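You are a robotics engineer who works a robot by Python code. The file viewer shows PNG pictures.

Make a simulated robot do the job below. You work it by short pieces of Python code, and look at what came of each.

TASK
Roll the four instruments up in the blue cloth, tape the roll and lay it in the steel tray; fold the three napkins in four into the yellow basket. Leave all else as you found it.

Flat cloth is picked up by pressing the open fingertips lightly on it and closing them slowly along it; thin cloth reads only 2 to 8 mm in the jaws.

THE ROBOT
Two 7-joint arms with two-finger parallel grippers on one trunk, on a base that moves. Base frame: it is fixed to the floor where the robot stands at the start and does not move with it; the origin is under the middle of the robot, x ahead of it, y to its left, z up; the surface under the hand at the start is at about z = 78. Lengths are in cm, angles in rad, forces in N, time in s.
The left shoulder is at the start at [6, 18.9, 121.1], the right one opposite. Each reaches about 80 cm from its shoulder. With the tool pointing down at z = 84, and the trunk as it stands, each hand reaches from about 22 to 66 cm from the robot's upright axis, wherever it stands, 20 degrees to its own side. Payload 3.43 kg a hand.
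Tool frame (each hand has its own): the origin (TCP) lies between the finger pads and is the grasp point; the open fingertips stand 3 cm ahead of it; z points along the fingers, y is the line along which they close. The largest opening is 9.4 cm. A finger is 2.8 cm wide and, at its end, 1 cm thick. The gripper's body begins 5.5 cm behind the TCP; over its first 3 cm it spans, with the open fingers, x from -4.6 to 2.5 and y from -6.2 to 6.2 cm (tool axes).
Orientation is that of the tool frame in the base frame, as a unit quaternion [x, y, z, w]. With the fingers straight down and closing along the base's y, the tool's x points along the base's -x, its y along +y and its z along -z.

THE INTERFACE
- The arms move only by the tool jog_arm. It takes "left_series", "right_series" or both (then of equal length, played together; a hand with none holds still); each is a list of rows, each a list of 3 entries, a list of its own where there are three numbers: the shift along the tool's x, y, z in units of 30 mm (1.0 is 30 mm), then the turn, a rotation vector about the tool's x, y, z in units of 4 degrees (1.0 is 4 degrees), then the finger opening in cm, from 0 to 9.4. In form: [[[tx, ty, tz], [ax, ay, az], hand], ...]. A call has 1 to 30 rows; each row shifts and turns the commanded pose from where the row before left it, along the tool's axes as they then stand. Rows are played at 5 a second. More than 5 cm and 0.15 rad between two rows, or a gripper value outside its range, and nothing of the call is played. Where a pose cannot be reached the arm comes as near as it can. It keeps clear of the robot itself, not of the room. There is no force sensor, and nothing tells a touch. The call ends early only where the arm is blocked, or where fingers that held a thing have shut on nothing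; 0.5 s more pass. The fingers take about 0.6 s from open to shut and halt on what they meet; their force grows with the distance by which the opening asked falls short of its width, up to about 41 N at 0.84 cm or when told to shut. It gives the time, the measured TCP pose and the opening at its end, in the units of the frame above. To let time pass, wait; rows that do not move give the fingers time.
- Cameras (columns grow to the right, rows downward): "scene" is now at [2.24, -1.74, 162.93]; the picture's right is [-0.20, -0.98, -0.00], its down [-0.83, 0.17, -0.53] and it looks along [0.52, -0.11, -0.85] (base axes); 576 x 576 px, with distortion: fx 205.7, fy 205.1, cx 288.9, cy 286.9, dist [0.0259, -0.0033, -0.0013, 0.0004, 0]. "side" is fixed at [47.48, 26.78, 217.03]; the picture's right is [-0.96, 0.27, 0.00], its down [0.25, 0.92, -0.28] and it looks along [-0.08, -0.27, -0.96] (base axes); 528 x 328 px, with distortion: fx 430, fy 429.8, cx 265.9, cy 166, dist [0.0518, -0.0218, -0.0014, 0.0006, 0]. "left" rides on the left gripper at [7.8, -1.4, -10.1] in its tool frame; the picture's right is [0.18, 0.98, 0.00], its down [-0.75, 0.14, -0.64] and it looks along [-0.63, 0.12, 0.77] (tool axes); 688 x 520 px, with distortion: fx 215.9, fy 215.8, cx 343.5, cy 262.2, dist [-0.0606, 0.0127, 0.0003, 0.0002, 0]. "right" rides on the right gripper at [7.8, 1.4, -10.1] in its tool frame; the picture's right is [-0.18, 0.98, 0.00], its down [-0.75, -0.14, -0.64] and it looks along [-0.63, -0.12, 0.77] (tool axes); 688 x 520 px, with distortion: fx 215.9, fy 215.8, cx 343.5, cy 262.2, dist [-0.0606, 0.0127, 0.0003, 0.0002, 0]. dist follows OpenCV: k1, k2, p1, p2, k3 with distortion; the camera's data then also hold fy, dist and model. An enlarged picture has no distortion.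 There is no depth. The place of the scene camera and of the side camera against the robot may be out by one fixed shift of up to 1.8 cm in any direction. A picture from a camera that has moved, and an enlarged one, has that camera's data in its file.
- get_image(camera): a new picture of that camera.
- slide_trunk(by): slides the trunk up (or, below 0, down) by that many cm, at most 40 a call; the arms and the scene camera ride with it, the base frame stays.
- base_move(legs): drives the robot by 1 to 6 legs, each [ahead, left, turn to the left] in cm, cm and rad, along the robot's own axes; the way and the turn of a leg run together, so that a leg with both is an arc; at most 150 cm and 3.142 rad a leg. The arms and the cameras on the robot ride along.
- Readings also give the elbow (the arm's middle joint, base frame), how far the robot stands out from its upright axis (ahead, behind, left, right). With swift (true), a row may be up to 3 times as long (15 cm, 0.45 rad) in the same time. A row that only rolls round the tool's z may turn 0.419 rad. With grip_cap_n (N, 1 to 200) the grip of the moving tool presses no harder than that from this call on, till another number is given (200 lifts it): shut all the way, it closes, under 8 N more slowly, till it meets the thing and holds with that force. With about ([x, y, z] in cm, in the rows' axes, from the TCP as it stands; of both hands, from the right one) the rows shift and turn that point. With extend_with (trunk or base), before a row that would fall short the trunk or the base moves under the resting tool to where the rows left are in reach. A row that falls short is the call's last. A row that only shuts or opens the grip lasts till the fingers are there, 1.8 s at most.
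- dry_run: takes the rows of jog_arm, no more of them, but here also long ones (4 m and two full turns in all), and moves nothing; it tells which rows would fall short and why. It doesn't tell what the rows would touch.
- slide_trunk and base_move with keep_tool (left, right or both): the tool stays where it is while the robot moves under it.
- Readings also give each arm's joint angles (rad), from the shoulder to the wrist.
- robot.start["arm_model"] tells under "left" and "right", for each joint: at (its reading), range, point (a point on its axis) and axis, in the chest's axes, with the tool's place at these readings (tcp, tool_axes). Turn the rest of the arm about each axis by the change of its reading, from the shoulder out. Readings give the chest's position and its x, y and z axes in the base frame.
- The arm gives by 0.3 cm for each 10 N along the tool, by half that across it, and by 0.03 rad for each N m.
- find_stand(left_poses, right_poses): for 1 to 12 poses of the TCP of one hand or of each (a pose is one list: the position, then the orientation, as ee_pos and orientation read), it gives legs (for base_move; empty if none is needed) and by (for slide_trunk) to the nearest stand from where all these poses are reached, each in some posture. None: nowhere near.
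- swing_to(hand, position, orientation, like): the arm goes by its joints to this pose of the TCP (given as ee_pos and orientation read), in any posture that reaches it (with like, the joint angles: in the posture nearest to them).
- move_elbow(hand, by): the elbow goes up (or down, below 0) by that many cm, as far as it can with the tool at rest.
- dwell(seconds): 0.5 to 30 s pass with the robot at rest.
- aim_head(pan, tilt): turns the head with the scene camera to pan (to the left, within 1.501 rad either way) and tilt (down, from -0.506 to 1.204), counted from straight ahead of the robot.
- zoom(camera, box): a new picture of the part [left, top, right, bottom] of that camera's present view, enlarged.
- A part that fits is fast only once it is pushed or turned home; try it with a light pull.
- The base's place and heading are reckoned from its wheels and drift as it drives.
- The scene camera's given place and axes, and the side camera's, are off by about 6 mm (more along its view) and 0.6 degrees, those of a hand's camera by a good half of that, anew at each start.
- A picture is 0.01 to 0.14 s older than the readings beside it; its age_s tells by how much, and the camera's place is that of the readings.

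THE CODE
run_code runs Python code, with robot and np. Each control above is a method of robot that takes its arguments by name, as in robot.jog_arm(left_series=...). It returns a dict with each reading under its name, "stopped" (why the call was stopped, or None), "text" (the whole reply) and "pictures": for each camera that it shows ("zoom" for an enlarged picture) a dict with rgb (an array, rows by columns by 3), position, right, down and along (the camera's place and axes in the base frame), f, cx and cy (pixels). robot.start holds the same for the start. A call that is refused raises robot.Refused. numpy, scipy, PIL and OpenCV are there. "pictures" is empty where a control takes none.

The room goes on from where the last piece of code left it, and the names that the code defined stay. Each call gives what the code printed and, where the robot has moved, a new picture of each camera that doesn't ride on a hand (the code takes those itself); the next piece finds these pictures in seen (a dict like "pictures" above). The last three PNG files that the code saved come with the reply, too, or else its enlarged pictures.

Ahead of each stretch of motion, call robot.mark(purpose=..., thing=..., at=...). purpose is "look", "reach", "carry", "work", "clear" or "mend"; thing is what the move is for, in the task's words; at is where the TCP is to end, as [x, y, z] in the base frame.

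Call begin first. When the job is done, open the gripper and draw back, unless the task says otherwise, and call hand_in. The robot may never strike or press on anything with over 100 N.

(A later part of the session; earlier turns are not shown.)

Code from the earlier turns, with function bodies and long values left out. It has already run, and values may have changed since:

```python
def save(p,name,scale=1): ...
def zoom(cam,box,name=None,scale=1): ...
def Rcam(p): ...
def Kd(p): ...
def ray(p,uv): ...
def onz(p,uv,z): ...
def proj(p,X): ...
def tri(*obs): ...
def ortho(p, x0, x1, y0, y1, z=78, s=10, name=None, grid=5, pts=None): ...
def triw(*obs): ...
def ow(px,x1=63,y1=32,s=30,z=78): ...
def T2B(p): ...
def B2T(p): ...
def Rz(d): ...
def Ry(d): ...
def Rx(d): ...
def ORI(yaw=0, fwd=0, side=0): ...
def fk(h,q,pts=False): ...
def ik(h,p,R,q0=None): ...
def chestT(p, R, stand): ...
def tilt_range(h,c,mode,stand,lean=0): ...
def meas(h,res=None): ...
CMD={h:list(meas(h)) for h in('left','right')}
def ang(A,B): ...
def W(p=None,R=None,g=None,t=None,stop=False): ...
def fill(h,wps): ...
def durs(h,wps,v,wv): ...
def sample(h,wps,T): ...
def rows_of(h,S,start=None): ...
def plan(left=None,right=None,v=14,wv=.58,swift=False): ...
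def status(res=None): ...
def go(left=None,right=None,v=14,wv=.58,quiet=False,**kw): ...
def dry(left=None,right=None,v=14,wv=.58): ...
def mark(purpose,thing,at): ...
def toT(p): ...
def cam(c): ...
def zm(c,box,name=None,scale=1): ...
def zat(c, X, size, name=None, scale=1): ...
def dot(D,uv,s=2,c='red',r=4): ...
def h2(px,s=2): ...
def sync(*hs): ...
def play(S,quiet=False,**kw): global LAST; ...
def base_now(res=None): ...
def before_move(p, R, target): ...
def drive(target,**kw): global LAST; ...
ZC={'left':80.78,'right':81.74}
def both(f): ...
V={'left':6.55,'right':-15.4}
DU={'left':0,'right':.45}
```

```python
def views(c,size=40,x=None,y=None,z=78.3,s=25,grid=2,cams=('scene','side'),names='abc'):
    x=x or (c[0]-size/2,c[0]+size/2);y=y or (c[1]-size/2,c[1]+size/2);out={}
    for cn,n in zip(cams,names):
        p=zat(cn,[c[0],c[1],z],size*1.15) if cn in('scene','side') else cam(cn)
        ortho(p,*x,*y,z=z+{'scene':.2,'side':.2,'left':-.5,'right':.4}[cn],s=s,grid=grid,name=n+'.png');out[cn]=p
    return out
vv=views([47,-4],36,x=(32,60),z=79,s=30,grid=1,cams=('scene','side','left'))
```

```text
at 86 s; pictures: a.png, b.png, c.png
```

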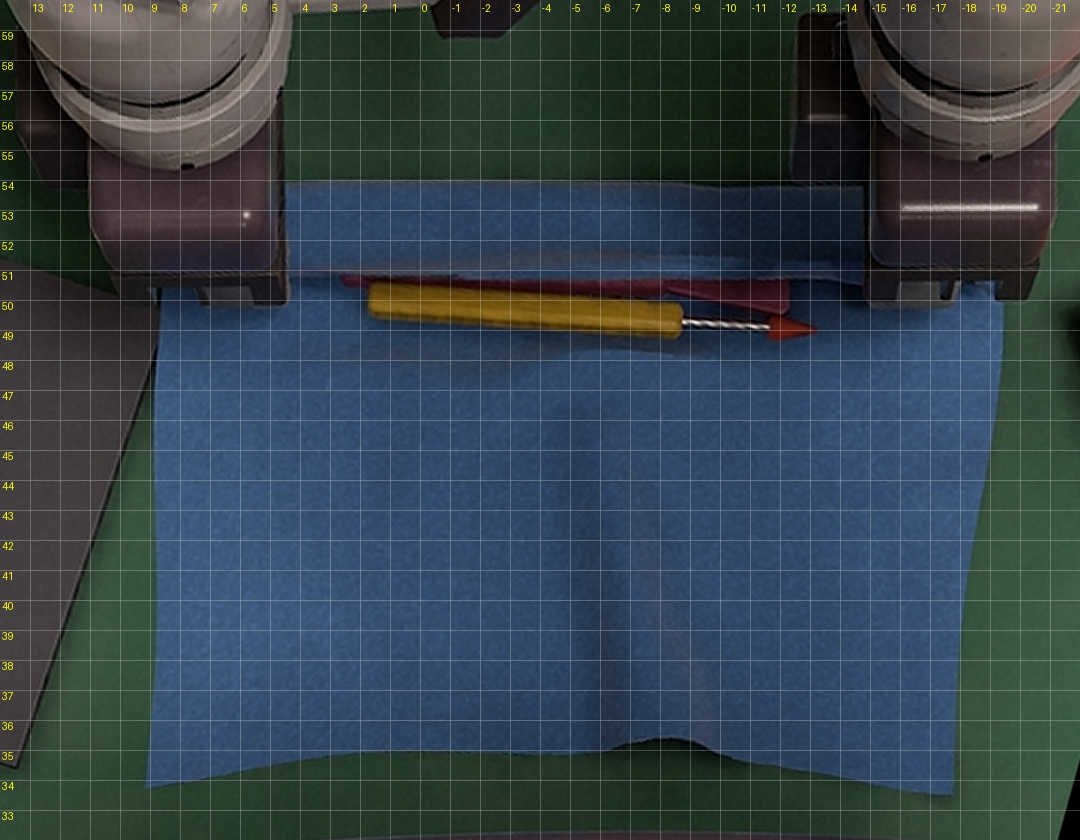

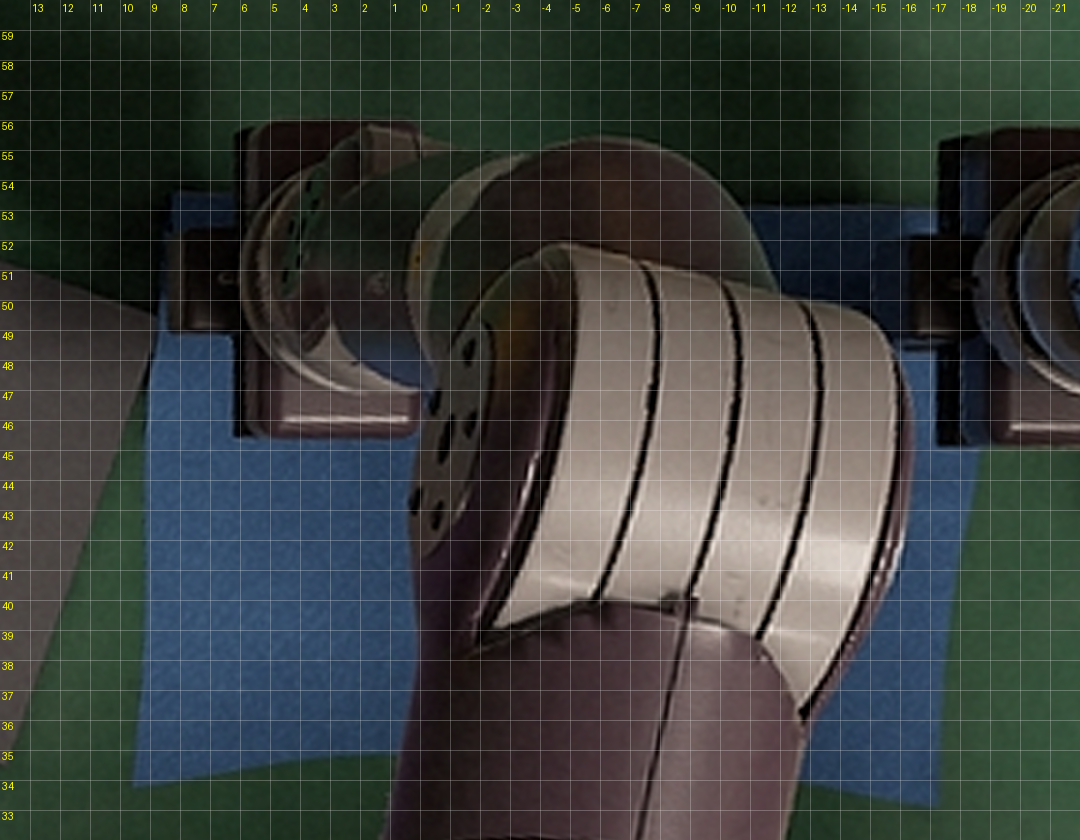

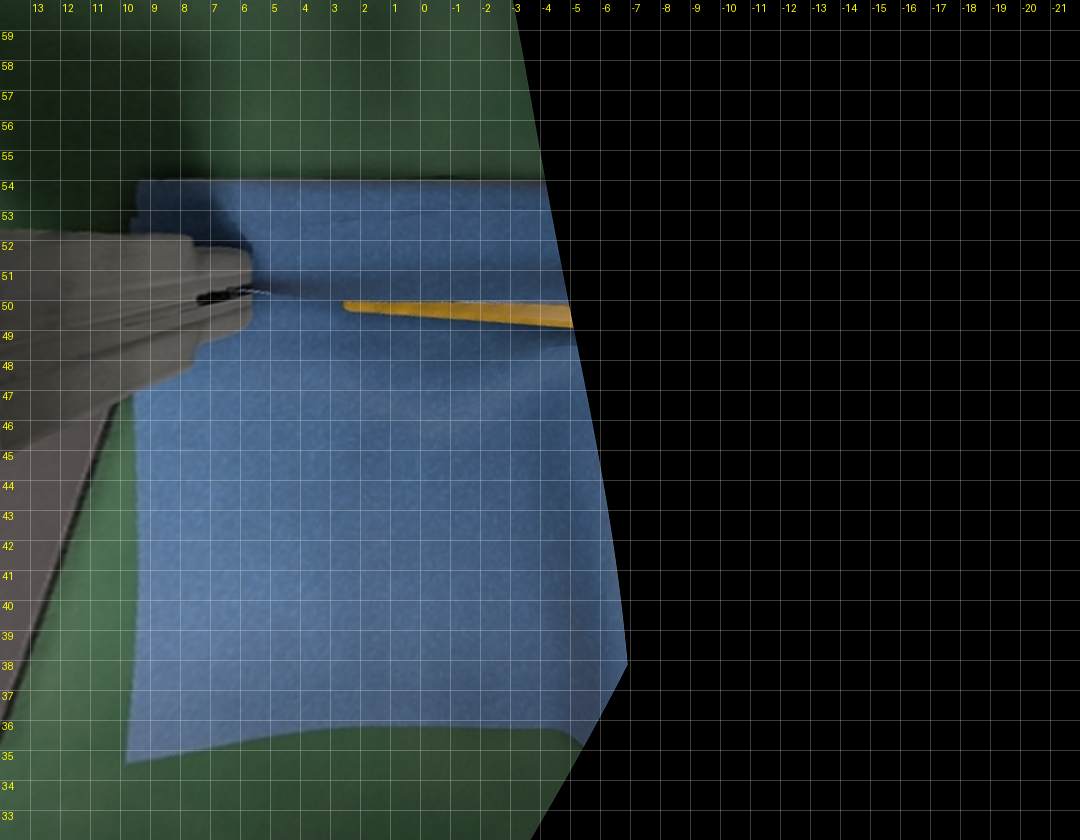

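```python
go(**both(lambda h:[W([48.5+DU[h],V[h],ZC[h]+1.1],t=.8,stop=True),W(g=1.6,t=.4),W([47.7+DU[h],V[h],ZC[h]+1.3],t=.4)]),quiet=True)
mark('reach','blue cloth',[35.6,6.5,81])
wps=both(lambda h:[W([46.5+DU[h],V[h],ZC[h]+4],t=.6),W([36.5,V[h],ZC[h]+4],None,3.0,t=1.0),W([35.6,V[h],ZC[h]+1.8],t=.6)])
r_=dry(**wps)
if 'every row' in r_['text']: go(**wps)
vv=views([44,-4],36,x=(28,58),z=78.3,s=28,grid=1,cams=('scene','right','left'))
```

```text
11 rows; every row is in reach
l p [35.71  6.44 82.63] err [ 0.11 -0.11  0.05] aerr 0.002 g 3.0 q [-0.4   0.66  0.89  1.88  0.01 -0.3   1.96] elb [ 40.   5. 130.]
r p [ 35.76 -15.45  83.57] err [ 0.16 -0.05  0.03] aerr 0.005 g 2.97 q [-0.38  0.56  0.99  1.85  0.01 -0.26 -1.19] elb [ 39. -14. 131.]
t 92.0 stopped None base [9.28, -6.06, -0.132] chest [9.53, -5.81, 120.71]
at 92 s; pictures: scene, side, a.png, b.png, c.png
```

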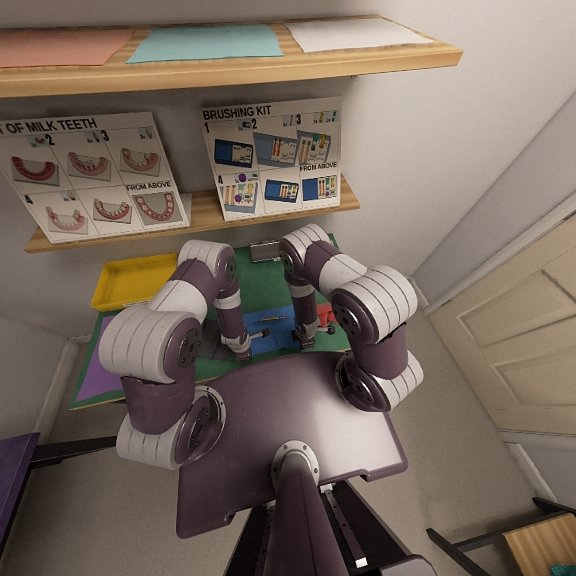

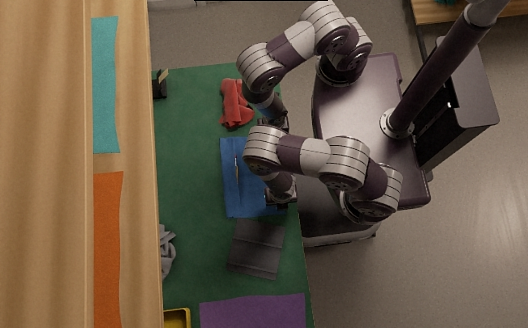

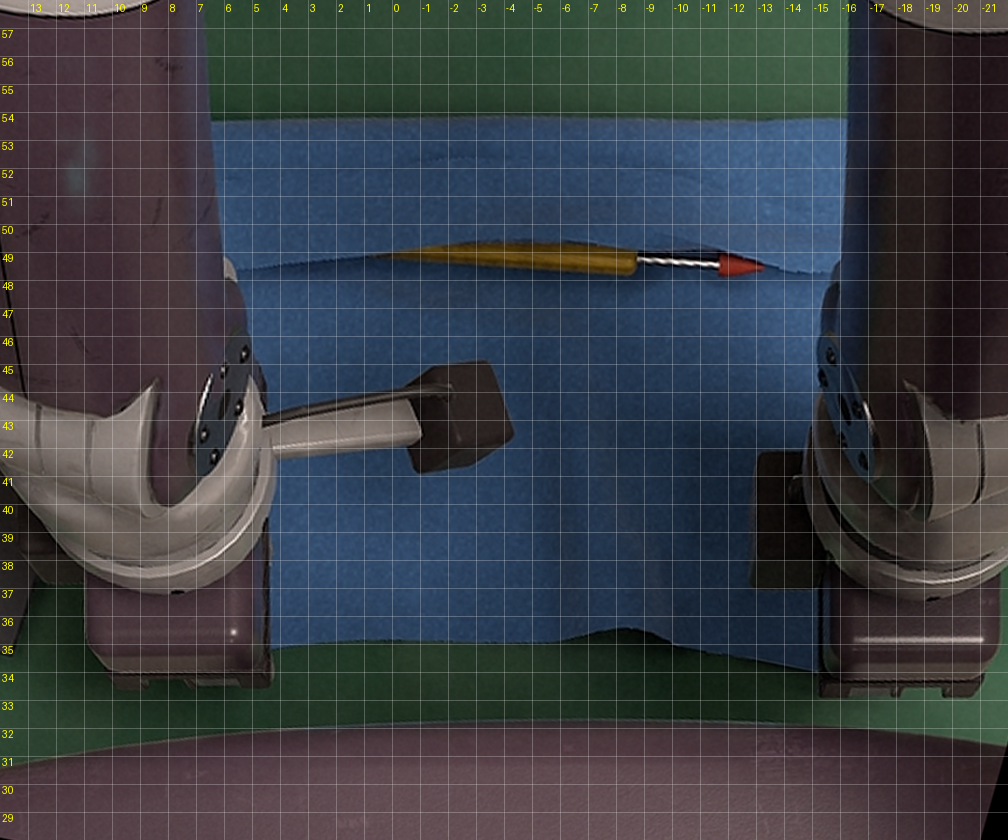

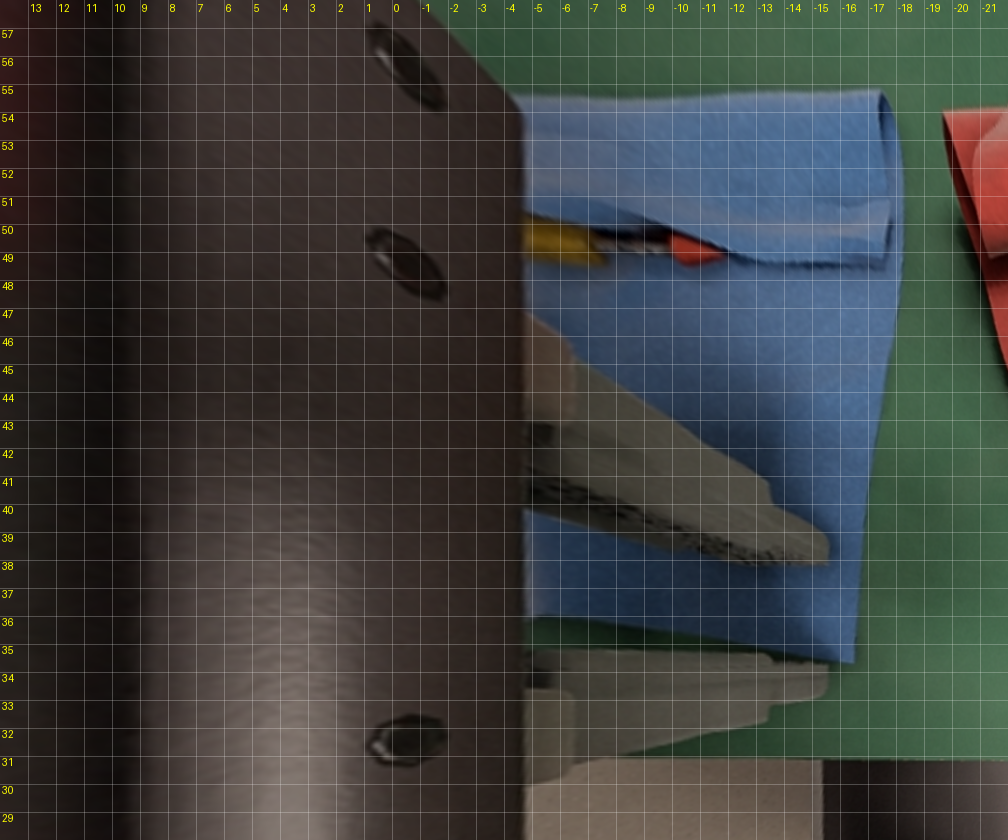

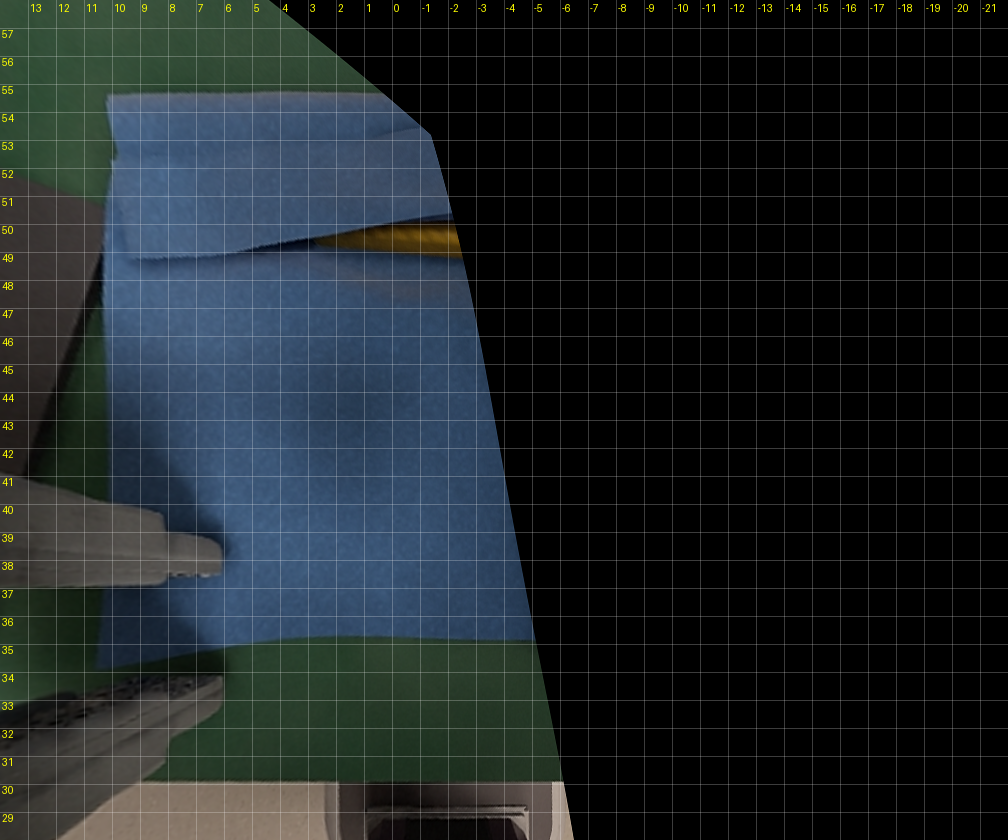

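```python
go(left=[W([35.7,6.6,ZC['left']-.3],t=.8),W(t=.2)],right=[W([35.6,-14.4,ZC['right']-.3],t=.8),W(t=.2)])
zm('left',[200,80,480,360],'a.png',1);zm('right',[200,80,480,360],'b.png',1)
```

```text
l p [35.74  6.45 80.88] err [ 0.04 -0.15  0.4 ] aerr 0.006 g 3.0 q [-0.39  0.73  0.91  1.82  0.02 -0.32  1.95] elb [ 40.   4. 128.]
r p [ 35.69 -14.45  81.47] err [ 0.09 -0.05  0.03] aerr 0.005 g 2.97 q [-0.43  0.64  1.    1.77  0.01 -0.26 -1.15] elb [ 39. -13. 129.]
t 93.1 stopped None base [9.28, -6.06, -0.132] chest [9.4, -5.8, 120.75]
at 94 s; pictures: scene, side, a.png, b.png
```

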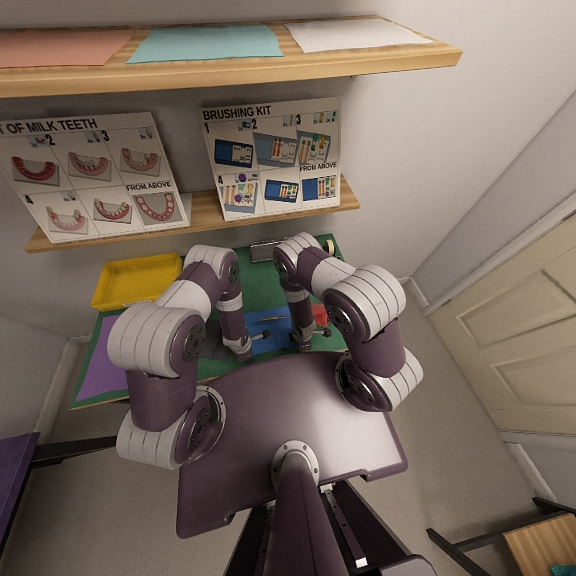

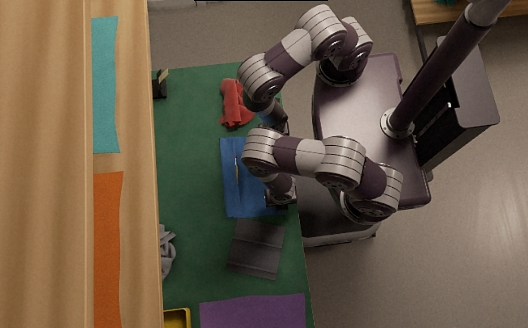

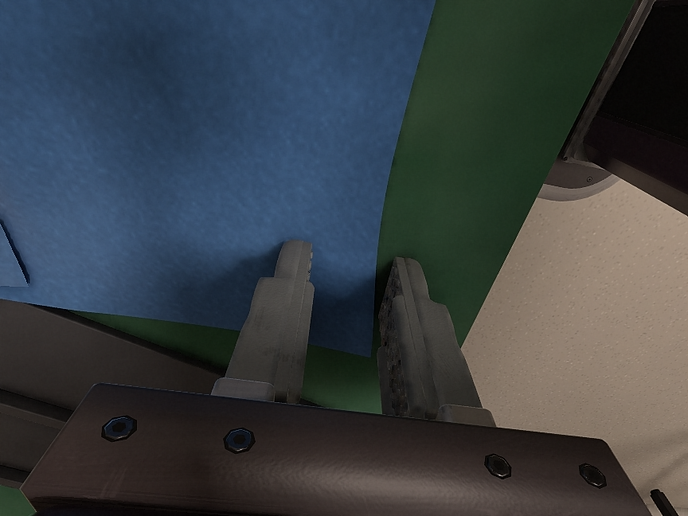

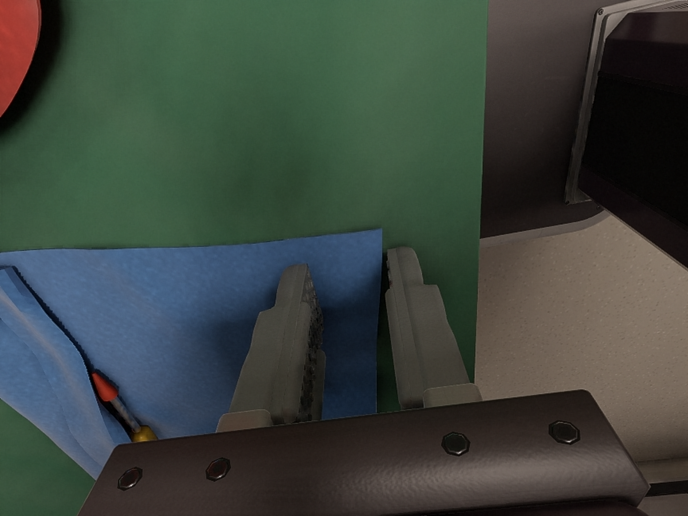

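```python
def touch(hs,step=.35,press=.28,maxn=4,mine=.17):
    # lower the hands till each reads a light press
    for i in range(maxn):
        w={}
        for h in hs:
            e=meas(h)[0][2]-CMD[h][0][2]
            if e<mine: w[h]=[W(CMD[h][0]-[0,0,step],t=.4)]
        if not w: break
        go(**w,quiet=True)
    zc={h:round(float(meas(h)[0][2]),2) for h in hs};print('touch',zc,{h:round(float(meas(h)[0][2]-CMD[h][0][2]),2) for h in hs})
    return zc
zc=touch(['left','right'])
def pinch(d,zc,press=.27,t=1.4):
    # d[h]: shift of the TCP while the jaws shut
    w={}
    for h in d:
        p=np.r_[CMD[h][0][:2],zc[h]-press];g0=CMD[h][2];q=p+np.r_[d[h],0]
        w[h]=[W(p+(q-p)*(1-.8/g0),None,.8,t=t),W(q,None,0,t=.4),W(t=.4)]
    go(**w)
mark('work','blue cloth',[37,6.5,80.7])
pinch({'left':[1.3,0],'right':[1.3,0]},zc)
zm('left',[200,80,480,360],'a.png',1);zm('right',[200,80,480,360],'b.png',1)
```

```text
touch {'left': 80.88, 'right': 81.44} {'left': 0.4, 'right': 0.35}
l p [37.01  6.44 80.9 ] err [ 0.01 -0.16  0.29] aerr 0.004 g 0.17 q [-0.37  0.74  0.88  1.8   0.   -0.26  1.93] elb [ 41.   5. 128.]
r p [ 36.98 -14.46  81.47] err [ 0.08 -0.06  0.3 ] aerr 0.003 g 0.2 q [-0.4   0.65  0.97  1.74 -0.   -0.22 -1.17] elb [ 39. -13. 129.]
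t 98.5 stopped None base [9.28, -6.07, -0.132] chest [9.25, -5.82, 120.74]
at 99 s; pictures: scene, side, a.png, b.png
```

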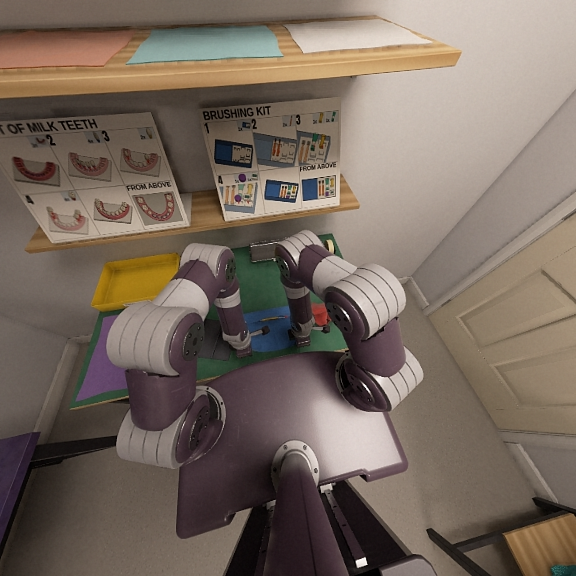

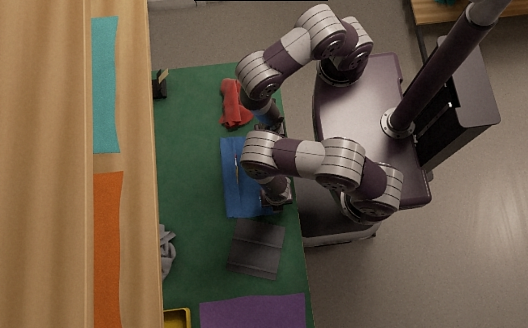

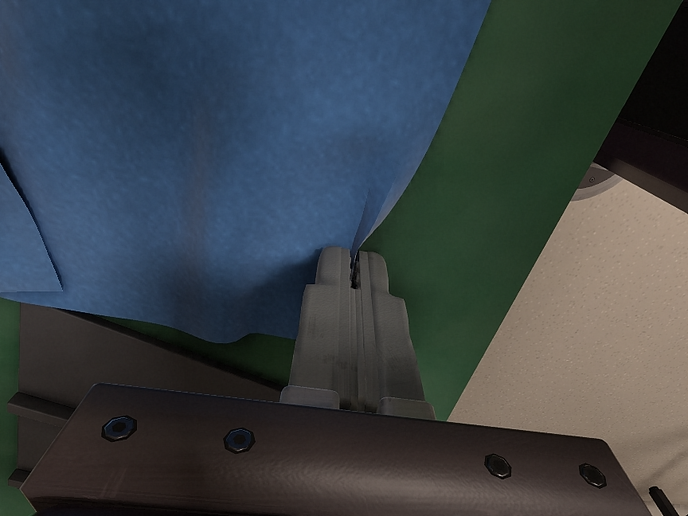

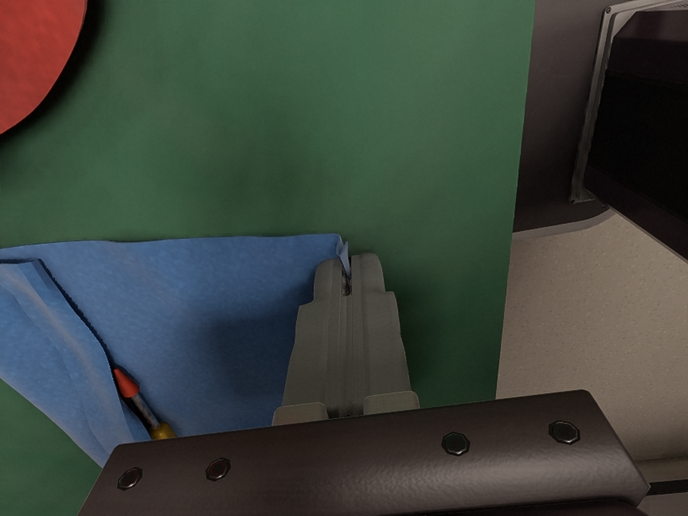

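```python
V={'left':6.55,'right':-15.3}
mark('work','blue cloth',[59,6.5,82])
go(**both(lambda h:[W([u+DU[h]*k,V[h]+(0.5*(1-k) if h=='right' else 0),ZC[h]+dz],t=t) for u,dz,t,k in[(38.3,3.8,.8,0),(42,7.8,.6,.4),(48,9.9,.6,.7),(53.5,8.5,.6,1),(57.3,4.7,.6,1),(59.0,1.2,.8,1)]]))
zm('left',[200,0,620,400],'b.png',1.3);zm('right',[200,80,620,400],'c.png',1.3)
vv=views([52,-4],36,x=(40,66),z=79,s=28,grid=1,cams=('scene',))
```

```text
l p [59.06  6.51 81.96] err [ 0.06 -0.04 -0.02] aerr 0.004 g 0.17 q [-0.19  1.04  0.47  1.23 -0.    0.4   1.76] elb [ 45.   9. 126.]
r p [ 59.6  -15.32  82.96] err [ 0.15 -0.02  0.02] aerr 0.005 g 0.2 q [-0.18  1.02  0.47  1.23 -0.    0.43 -1.38] elb [ 45. -18. 127.]
t 104.0 stopped None base [9.28, -6.06, -0.132] chest [9.64, -5.81, 120.51]
at 104 s; pictures: scene, side, b.png, c.png, a.png
```

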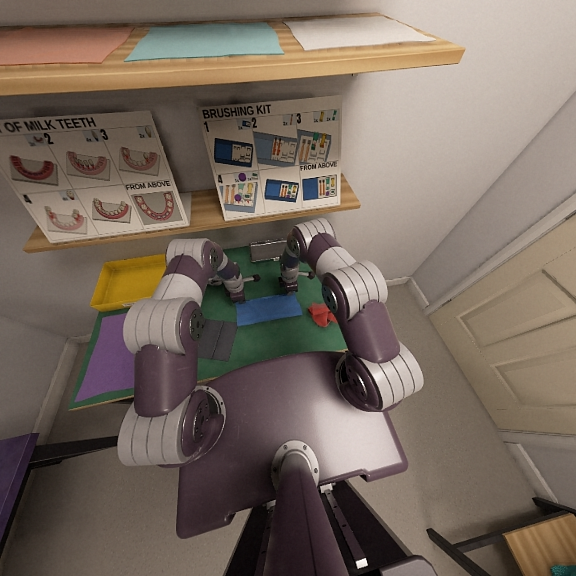

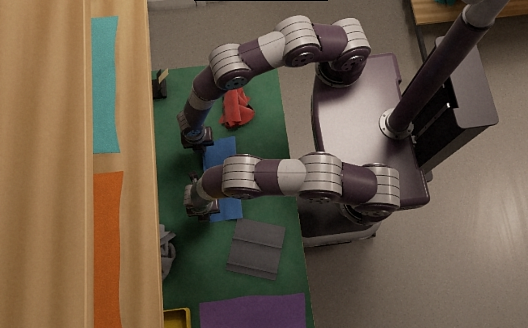

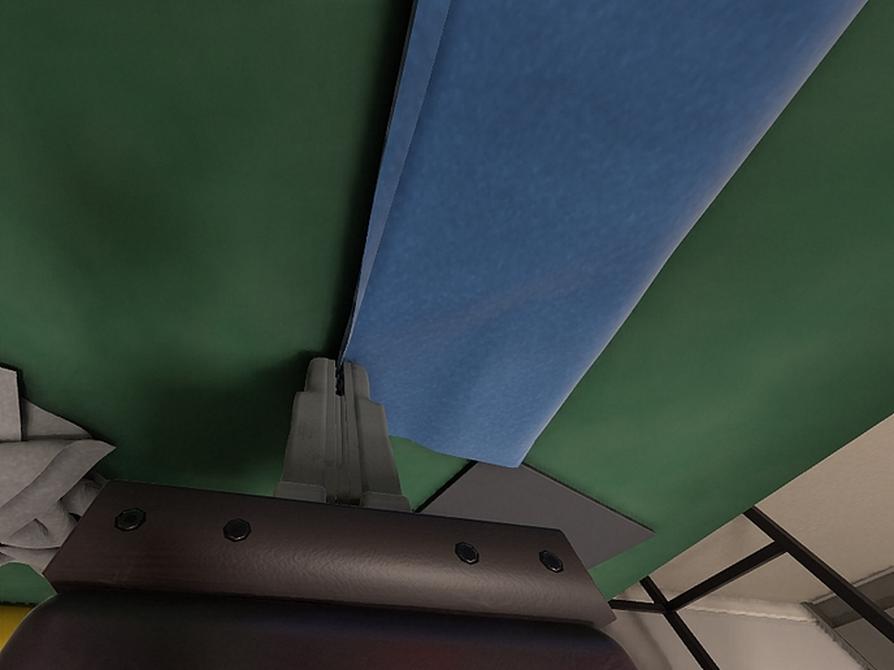

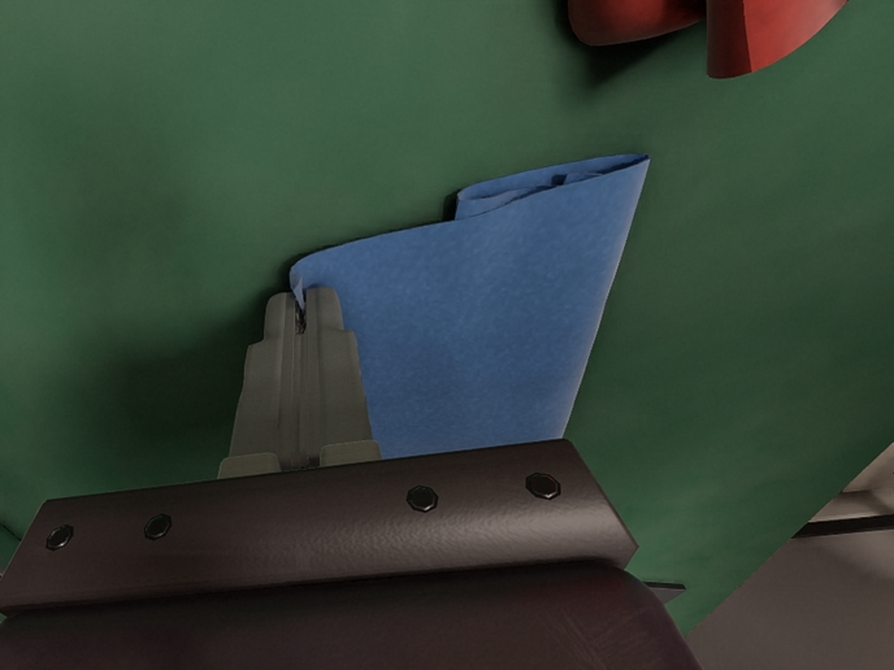

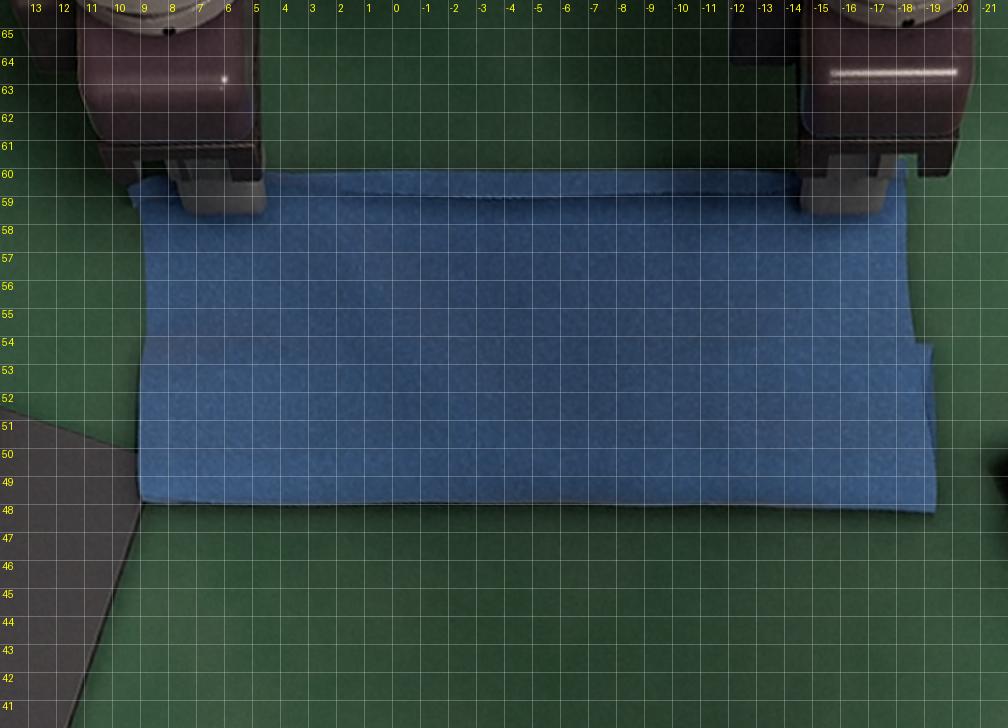

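```python
mark('work','blue cloth',[62,6.5,81.5])
go(**both(lambda h:[W([62.0+DU[h],V[h],ZC[h]+.7],t=1.6)]))
zm('right',[200,60,620,400],'c.png',1.5)
vv=views([54,-4],36,x=(42,68),z=79,s=28,grid=1,cams=('scene',))
```

```text
l p [62.07  6.45 81.52] err [ 0.07 -0.1   0.04] aerr 0.004 g 0.17 q [-0.18  1.14  0.4   1.1   0.    0.51  1.75] elb [ 46.   9. 124.]
r p [ 62.61 -15.34  82.42] err [ 0.16 -0.04 -0.02] aerr 0.005 g 0.2 q [-0.17  1.12  0.4   1.09 -0.    0.53 -1.4 ] elb [ 46. -18. 125.]
t 106.0 stopped None base [9.28, -6.06, -0.132] chest [9.66, -5.82, 120.51]
at 106 s; pictures: scene, side, c.png, a.png
```

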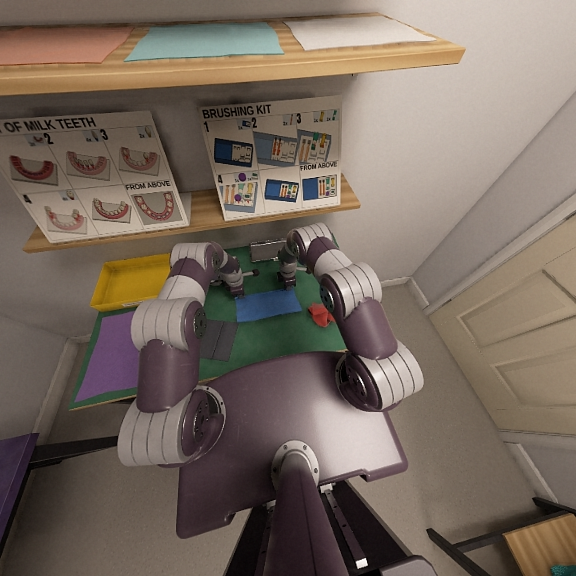

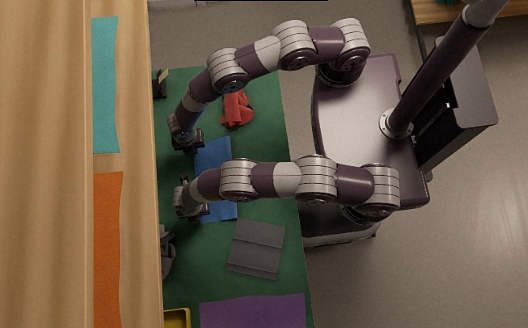

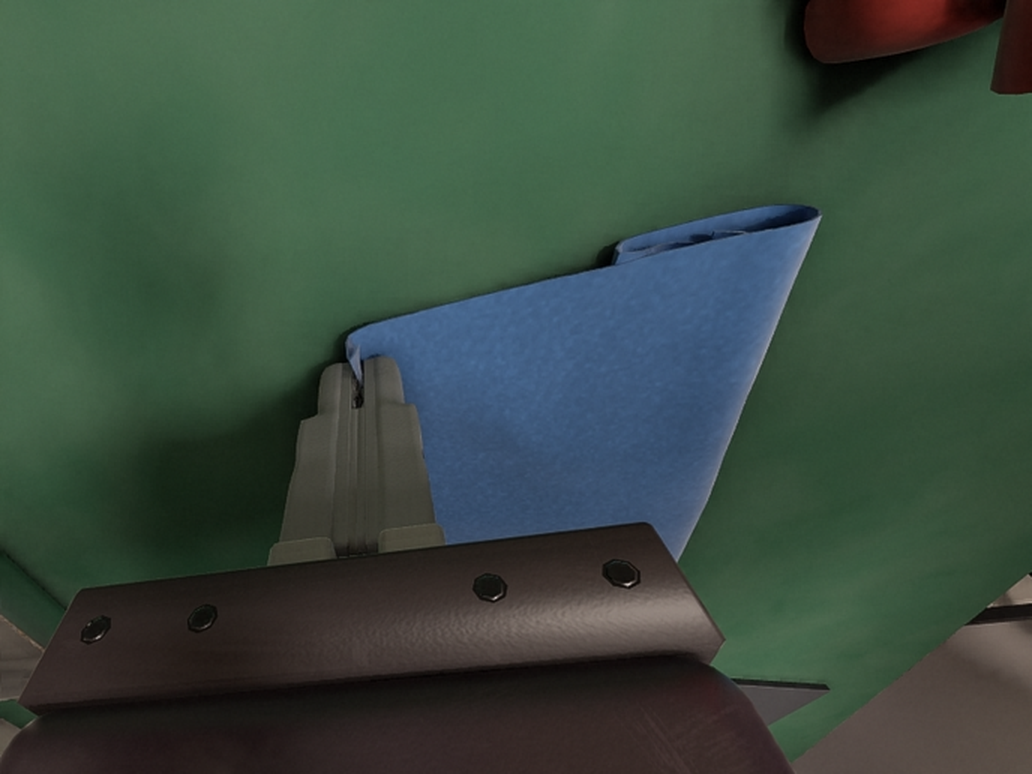

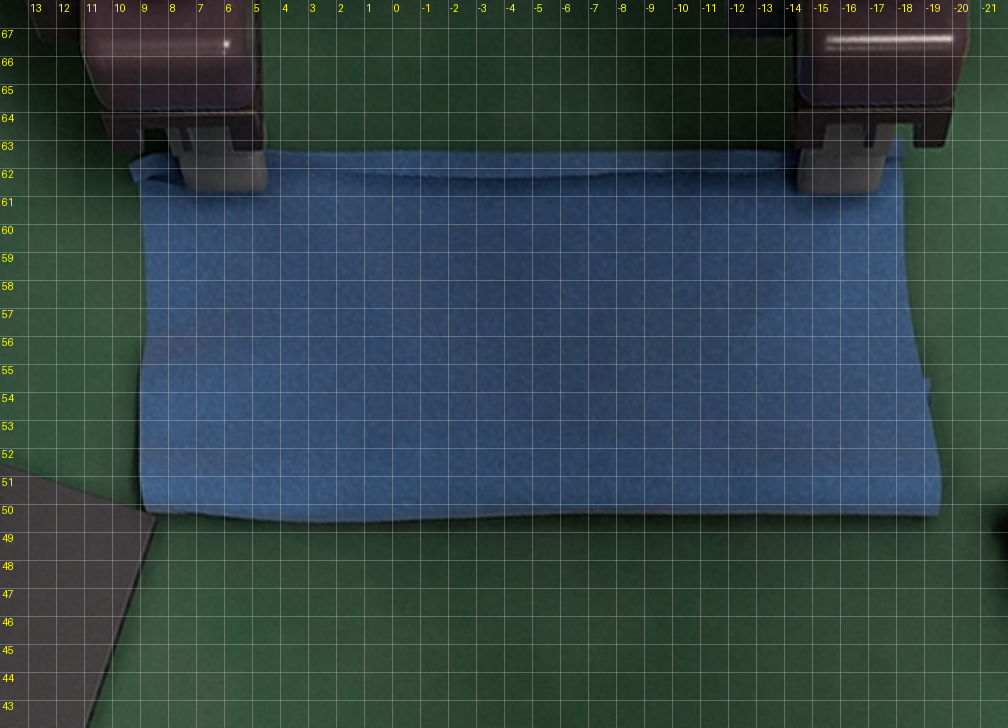

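```python
go(**both(lambda h:[W([63.2+DU[h],V[h],ZC[h]+.6],t=.8,stop=True),W(g=1.6,t=.4),W([64.6+DU[h],V[h],ZC[h]+.7],t=.6)]),quiet=True)
mark('reach','blue cloth roll',[52.6,-3.5,81])
wl=[W([64.6,6.5,84.5],t=.6),W([57,2,85.5],None,7.0,t=1.0),W([52.7,-3.3,84],t=.8)]
wr=[W([65,-16,85.5],t=.6),W([58,-25,88],None,3.0,t=1.0),W([53,-27,88],t=.8)]
go(left=wl,right=wr)
zm('right',[200,150,520,400],'c.png',1.5)
vv=views([55,-4],36,x=(42,70),z=79,s=28,grid=1,cams=('scene','left'))
```

```text
l p [52.73 -3.41 84.06] err [ 0.03 -0.11  0.06] aerr 0.007 g 7.03 q [-0.46  0.89  0.55  1.37 -0.02  0.33  2.05] elb [ 42.   2. 129.]
r p [ 53.13 -27.1   88.01] err [ 0.13 -0.1   0.01] aerr 0.003 g 3.0 q [ 0.1   0.69  0.61  1.57  0.    0.28 -1.67] elb [ 42. -26. 134.]
t 111.5 stopped None base [9.28, -6.06, -0.132] chest [9.59, -5.92, 120.51]
at 112 s; pictures: scene, side, c.png, a.png, b.png
```

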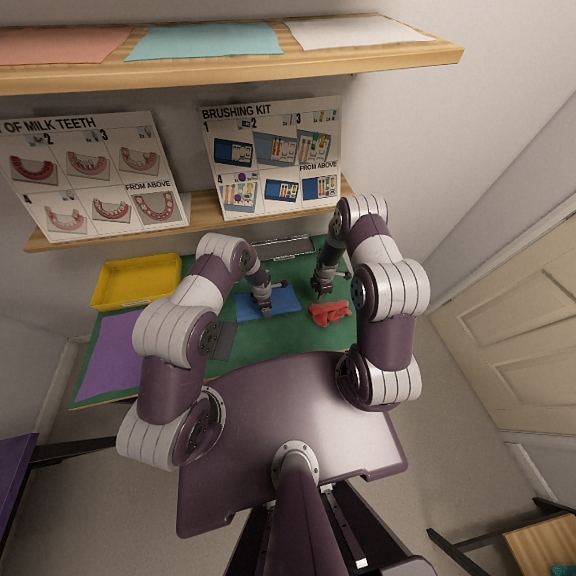

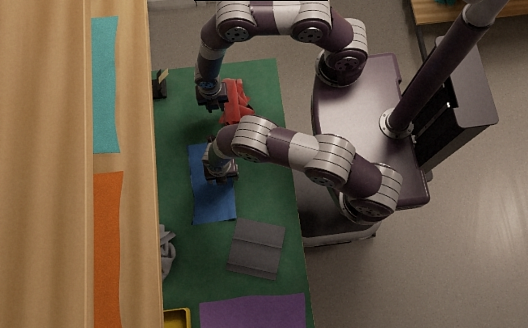

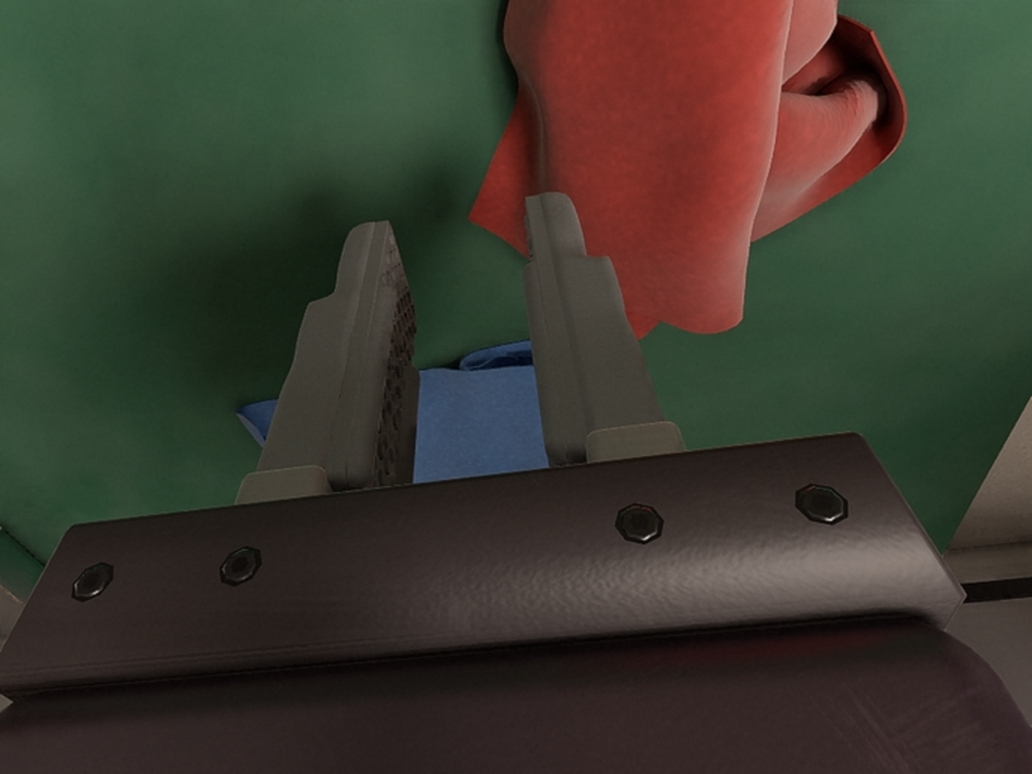

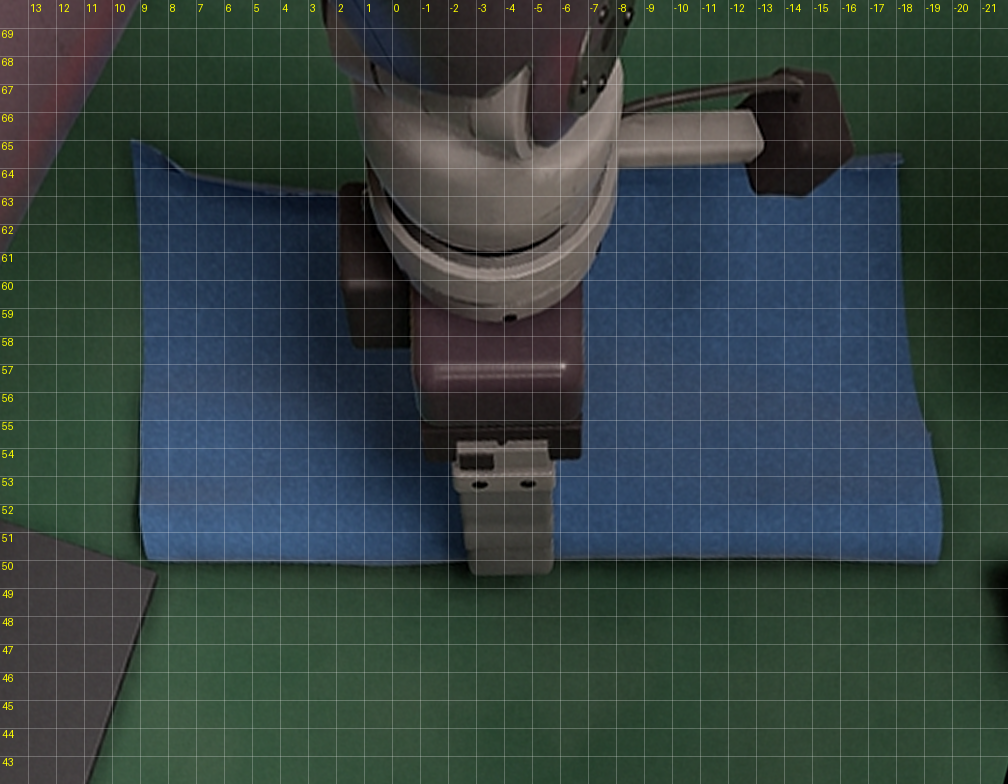

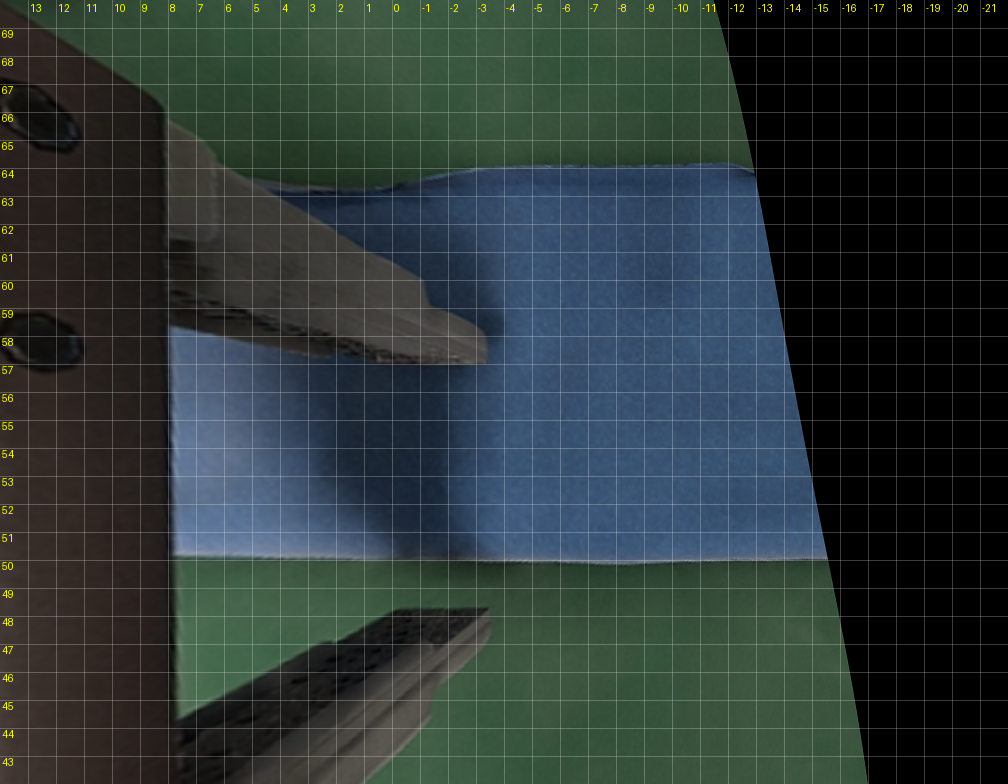

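```python
go(left=[W([52.6,-3.3,81.0],t=.8,stop=True),W([52.4,-3.3,81.0],None,5.0,t=.6)],quiet=True)
go(left=[W(g=2.0,t=.8),W(t=.6)],grip_cap_n=12)
zm('left',[160,0,560,400],'b.png',1.5)
zat('scene',[55,-4,79],36,'a.png',1.5)
```

```text
l p [52.49 -3.41 81.02] err [ 0.09 -0.11  0.02] aerr 0.004 g 2.28 q [-0.46  0.98  0.55  1.31 -0.01  0.3   2.04] elb [ 42.   2. 126.]
r p [ 53.15 -27.09  88.02] err [ 0.15 -0.09  0.02] aerr 0.003 g 3.0 q [ 0.1   0.69  0.61  1.56 -0.    0.28 -1.67] elb [ 42. -26. 134.]
t 126.8 stopped None base [9.28, -6.06, -0.132] chest [9.57, -5.92, 120.51]
at 127 s; pictures: scene, side, b.png, a.png
```

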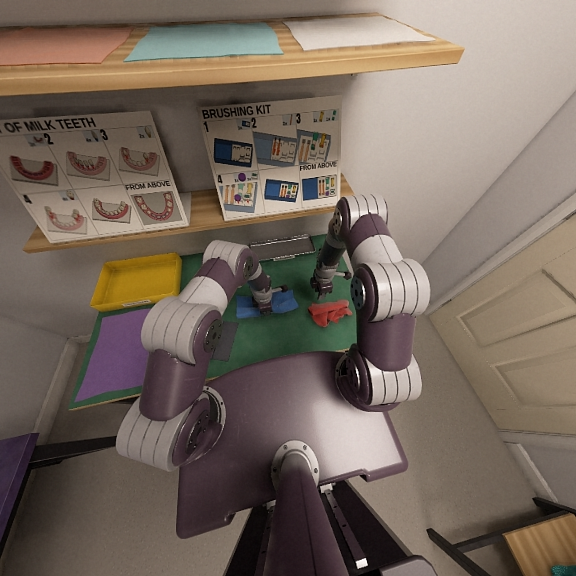

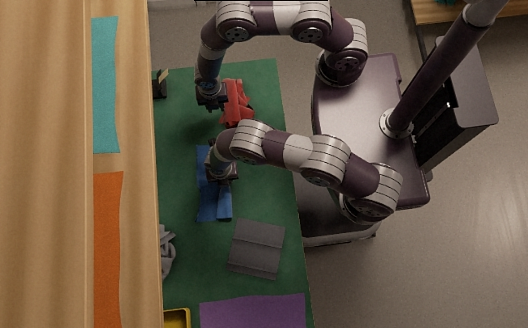

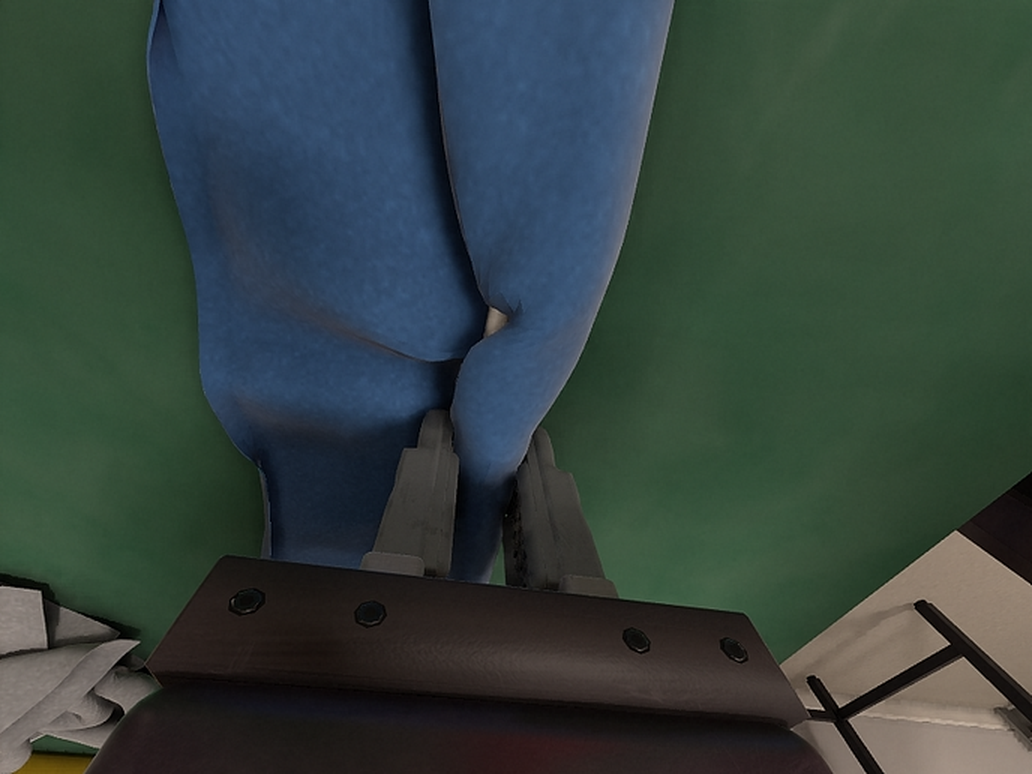

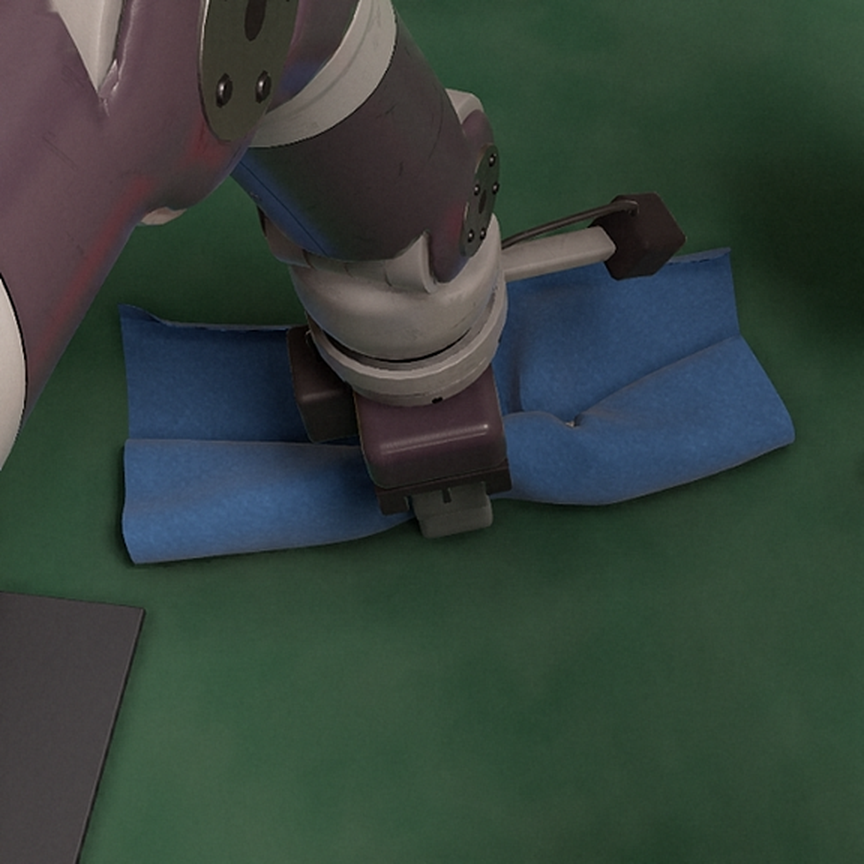

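```python
pz=zm('left',[290,110,400,220],'b.png',1.3)
pzs=zat('scene',[53,-9,80],10,'a.png',1.3)
pzd=zat('side',[53,-4,80],36,'c.png',2)
```

```text
at 127 s; pictures: b.png, a.png, c.png
```

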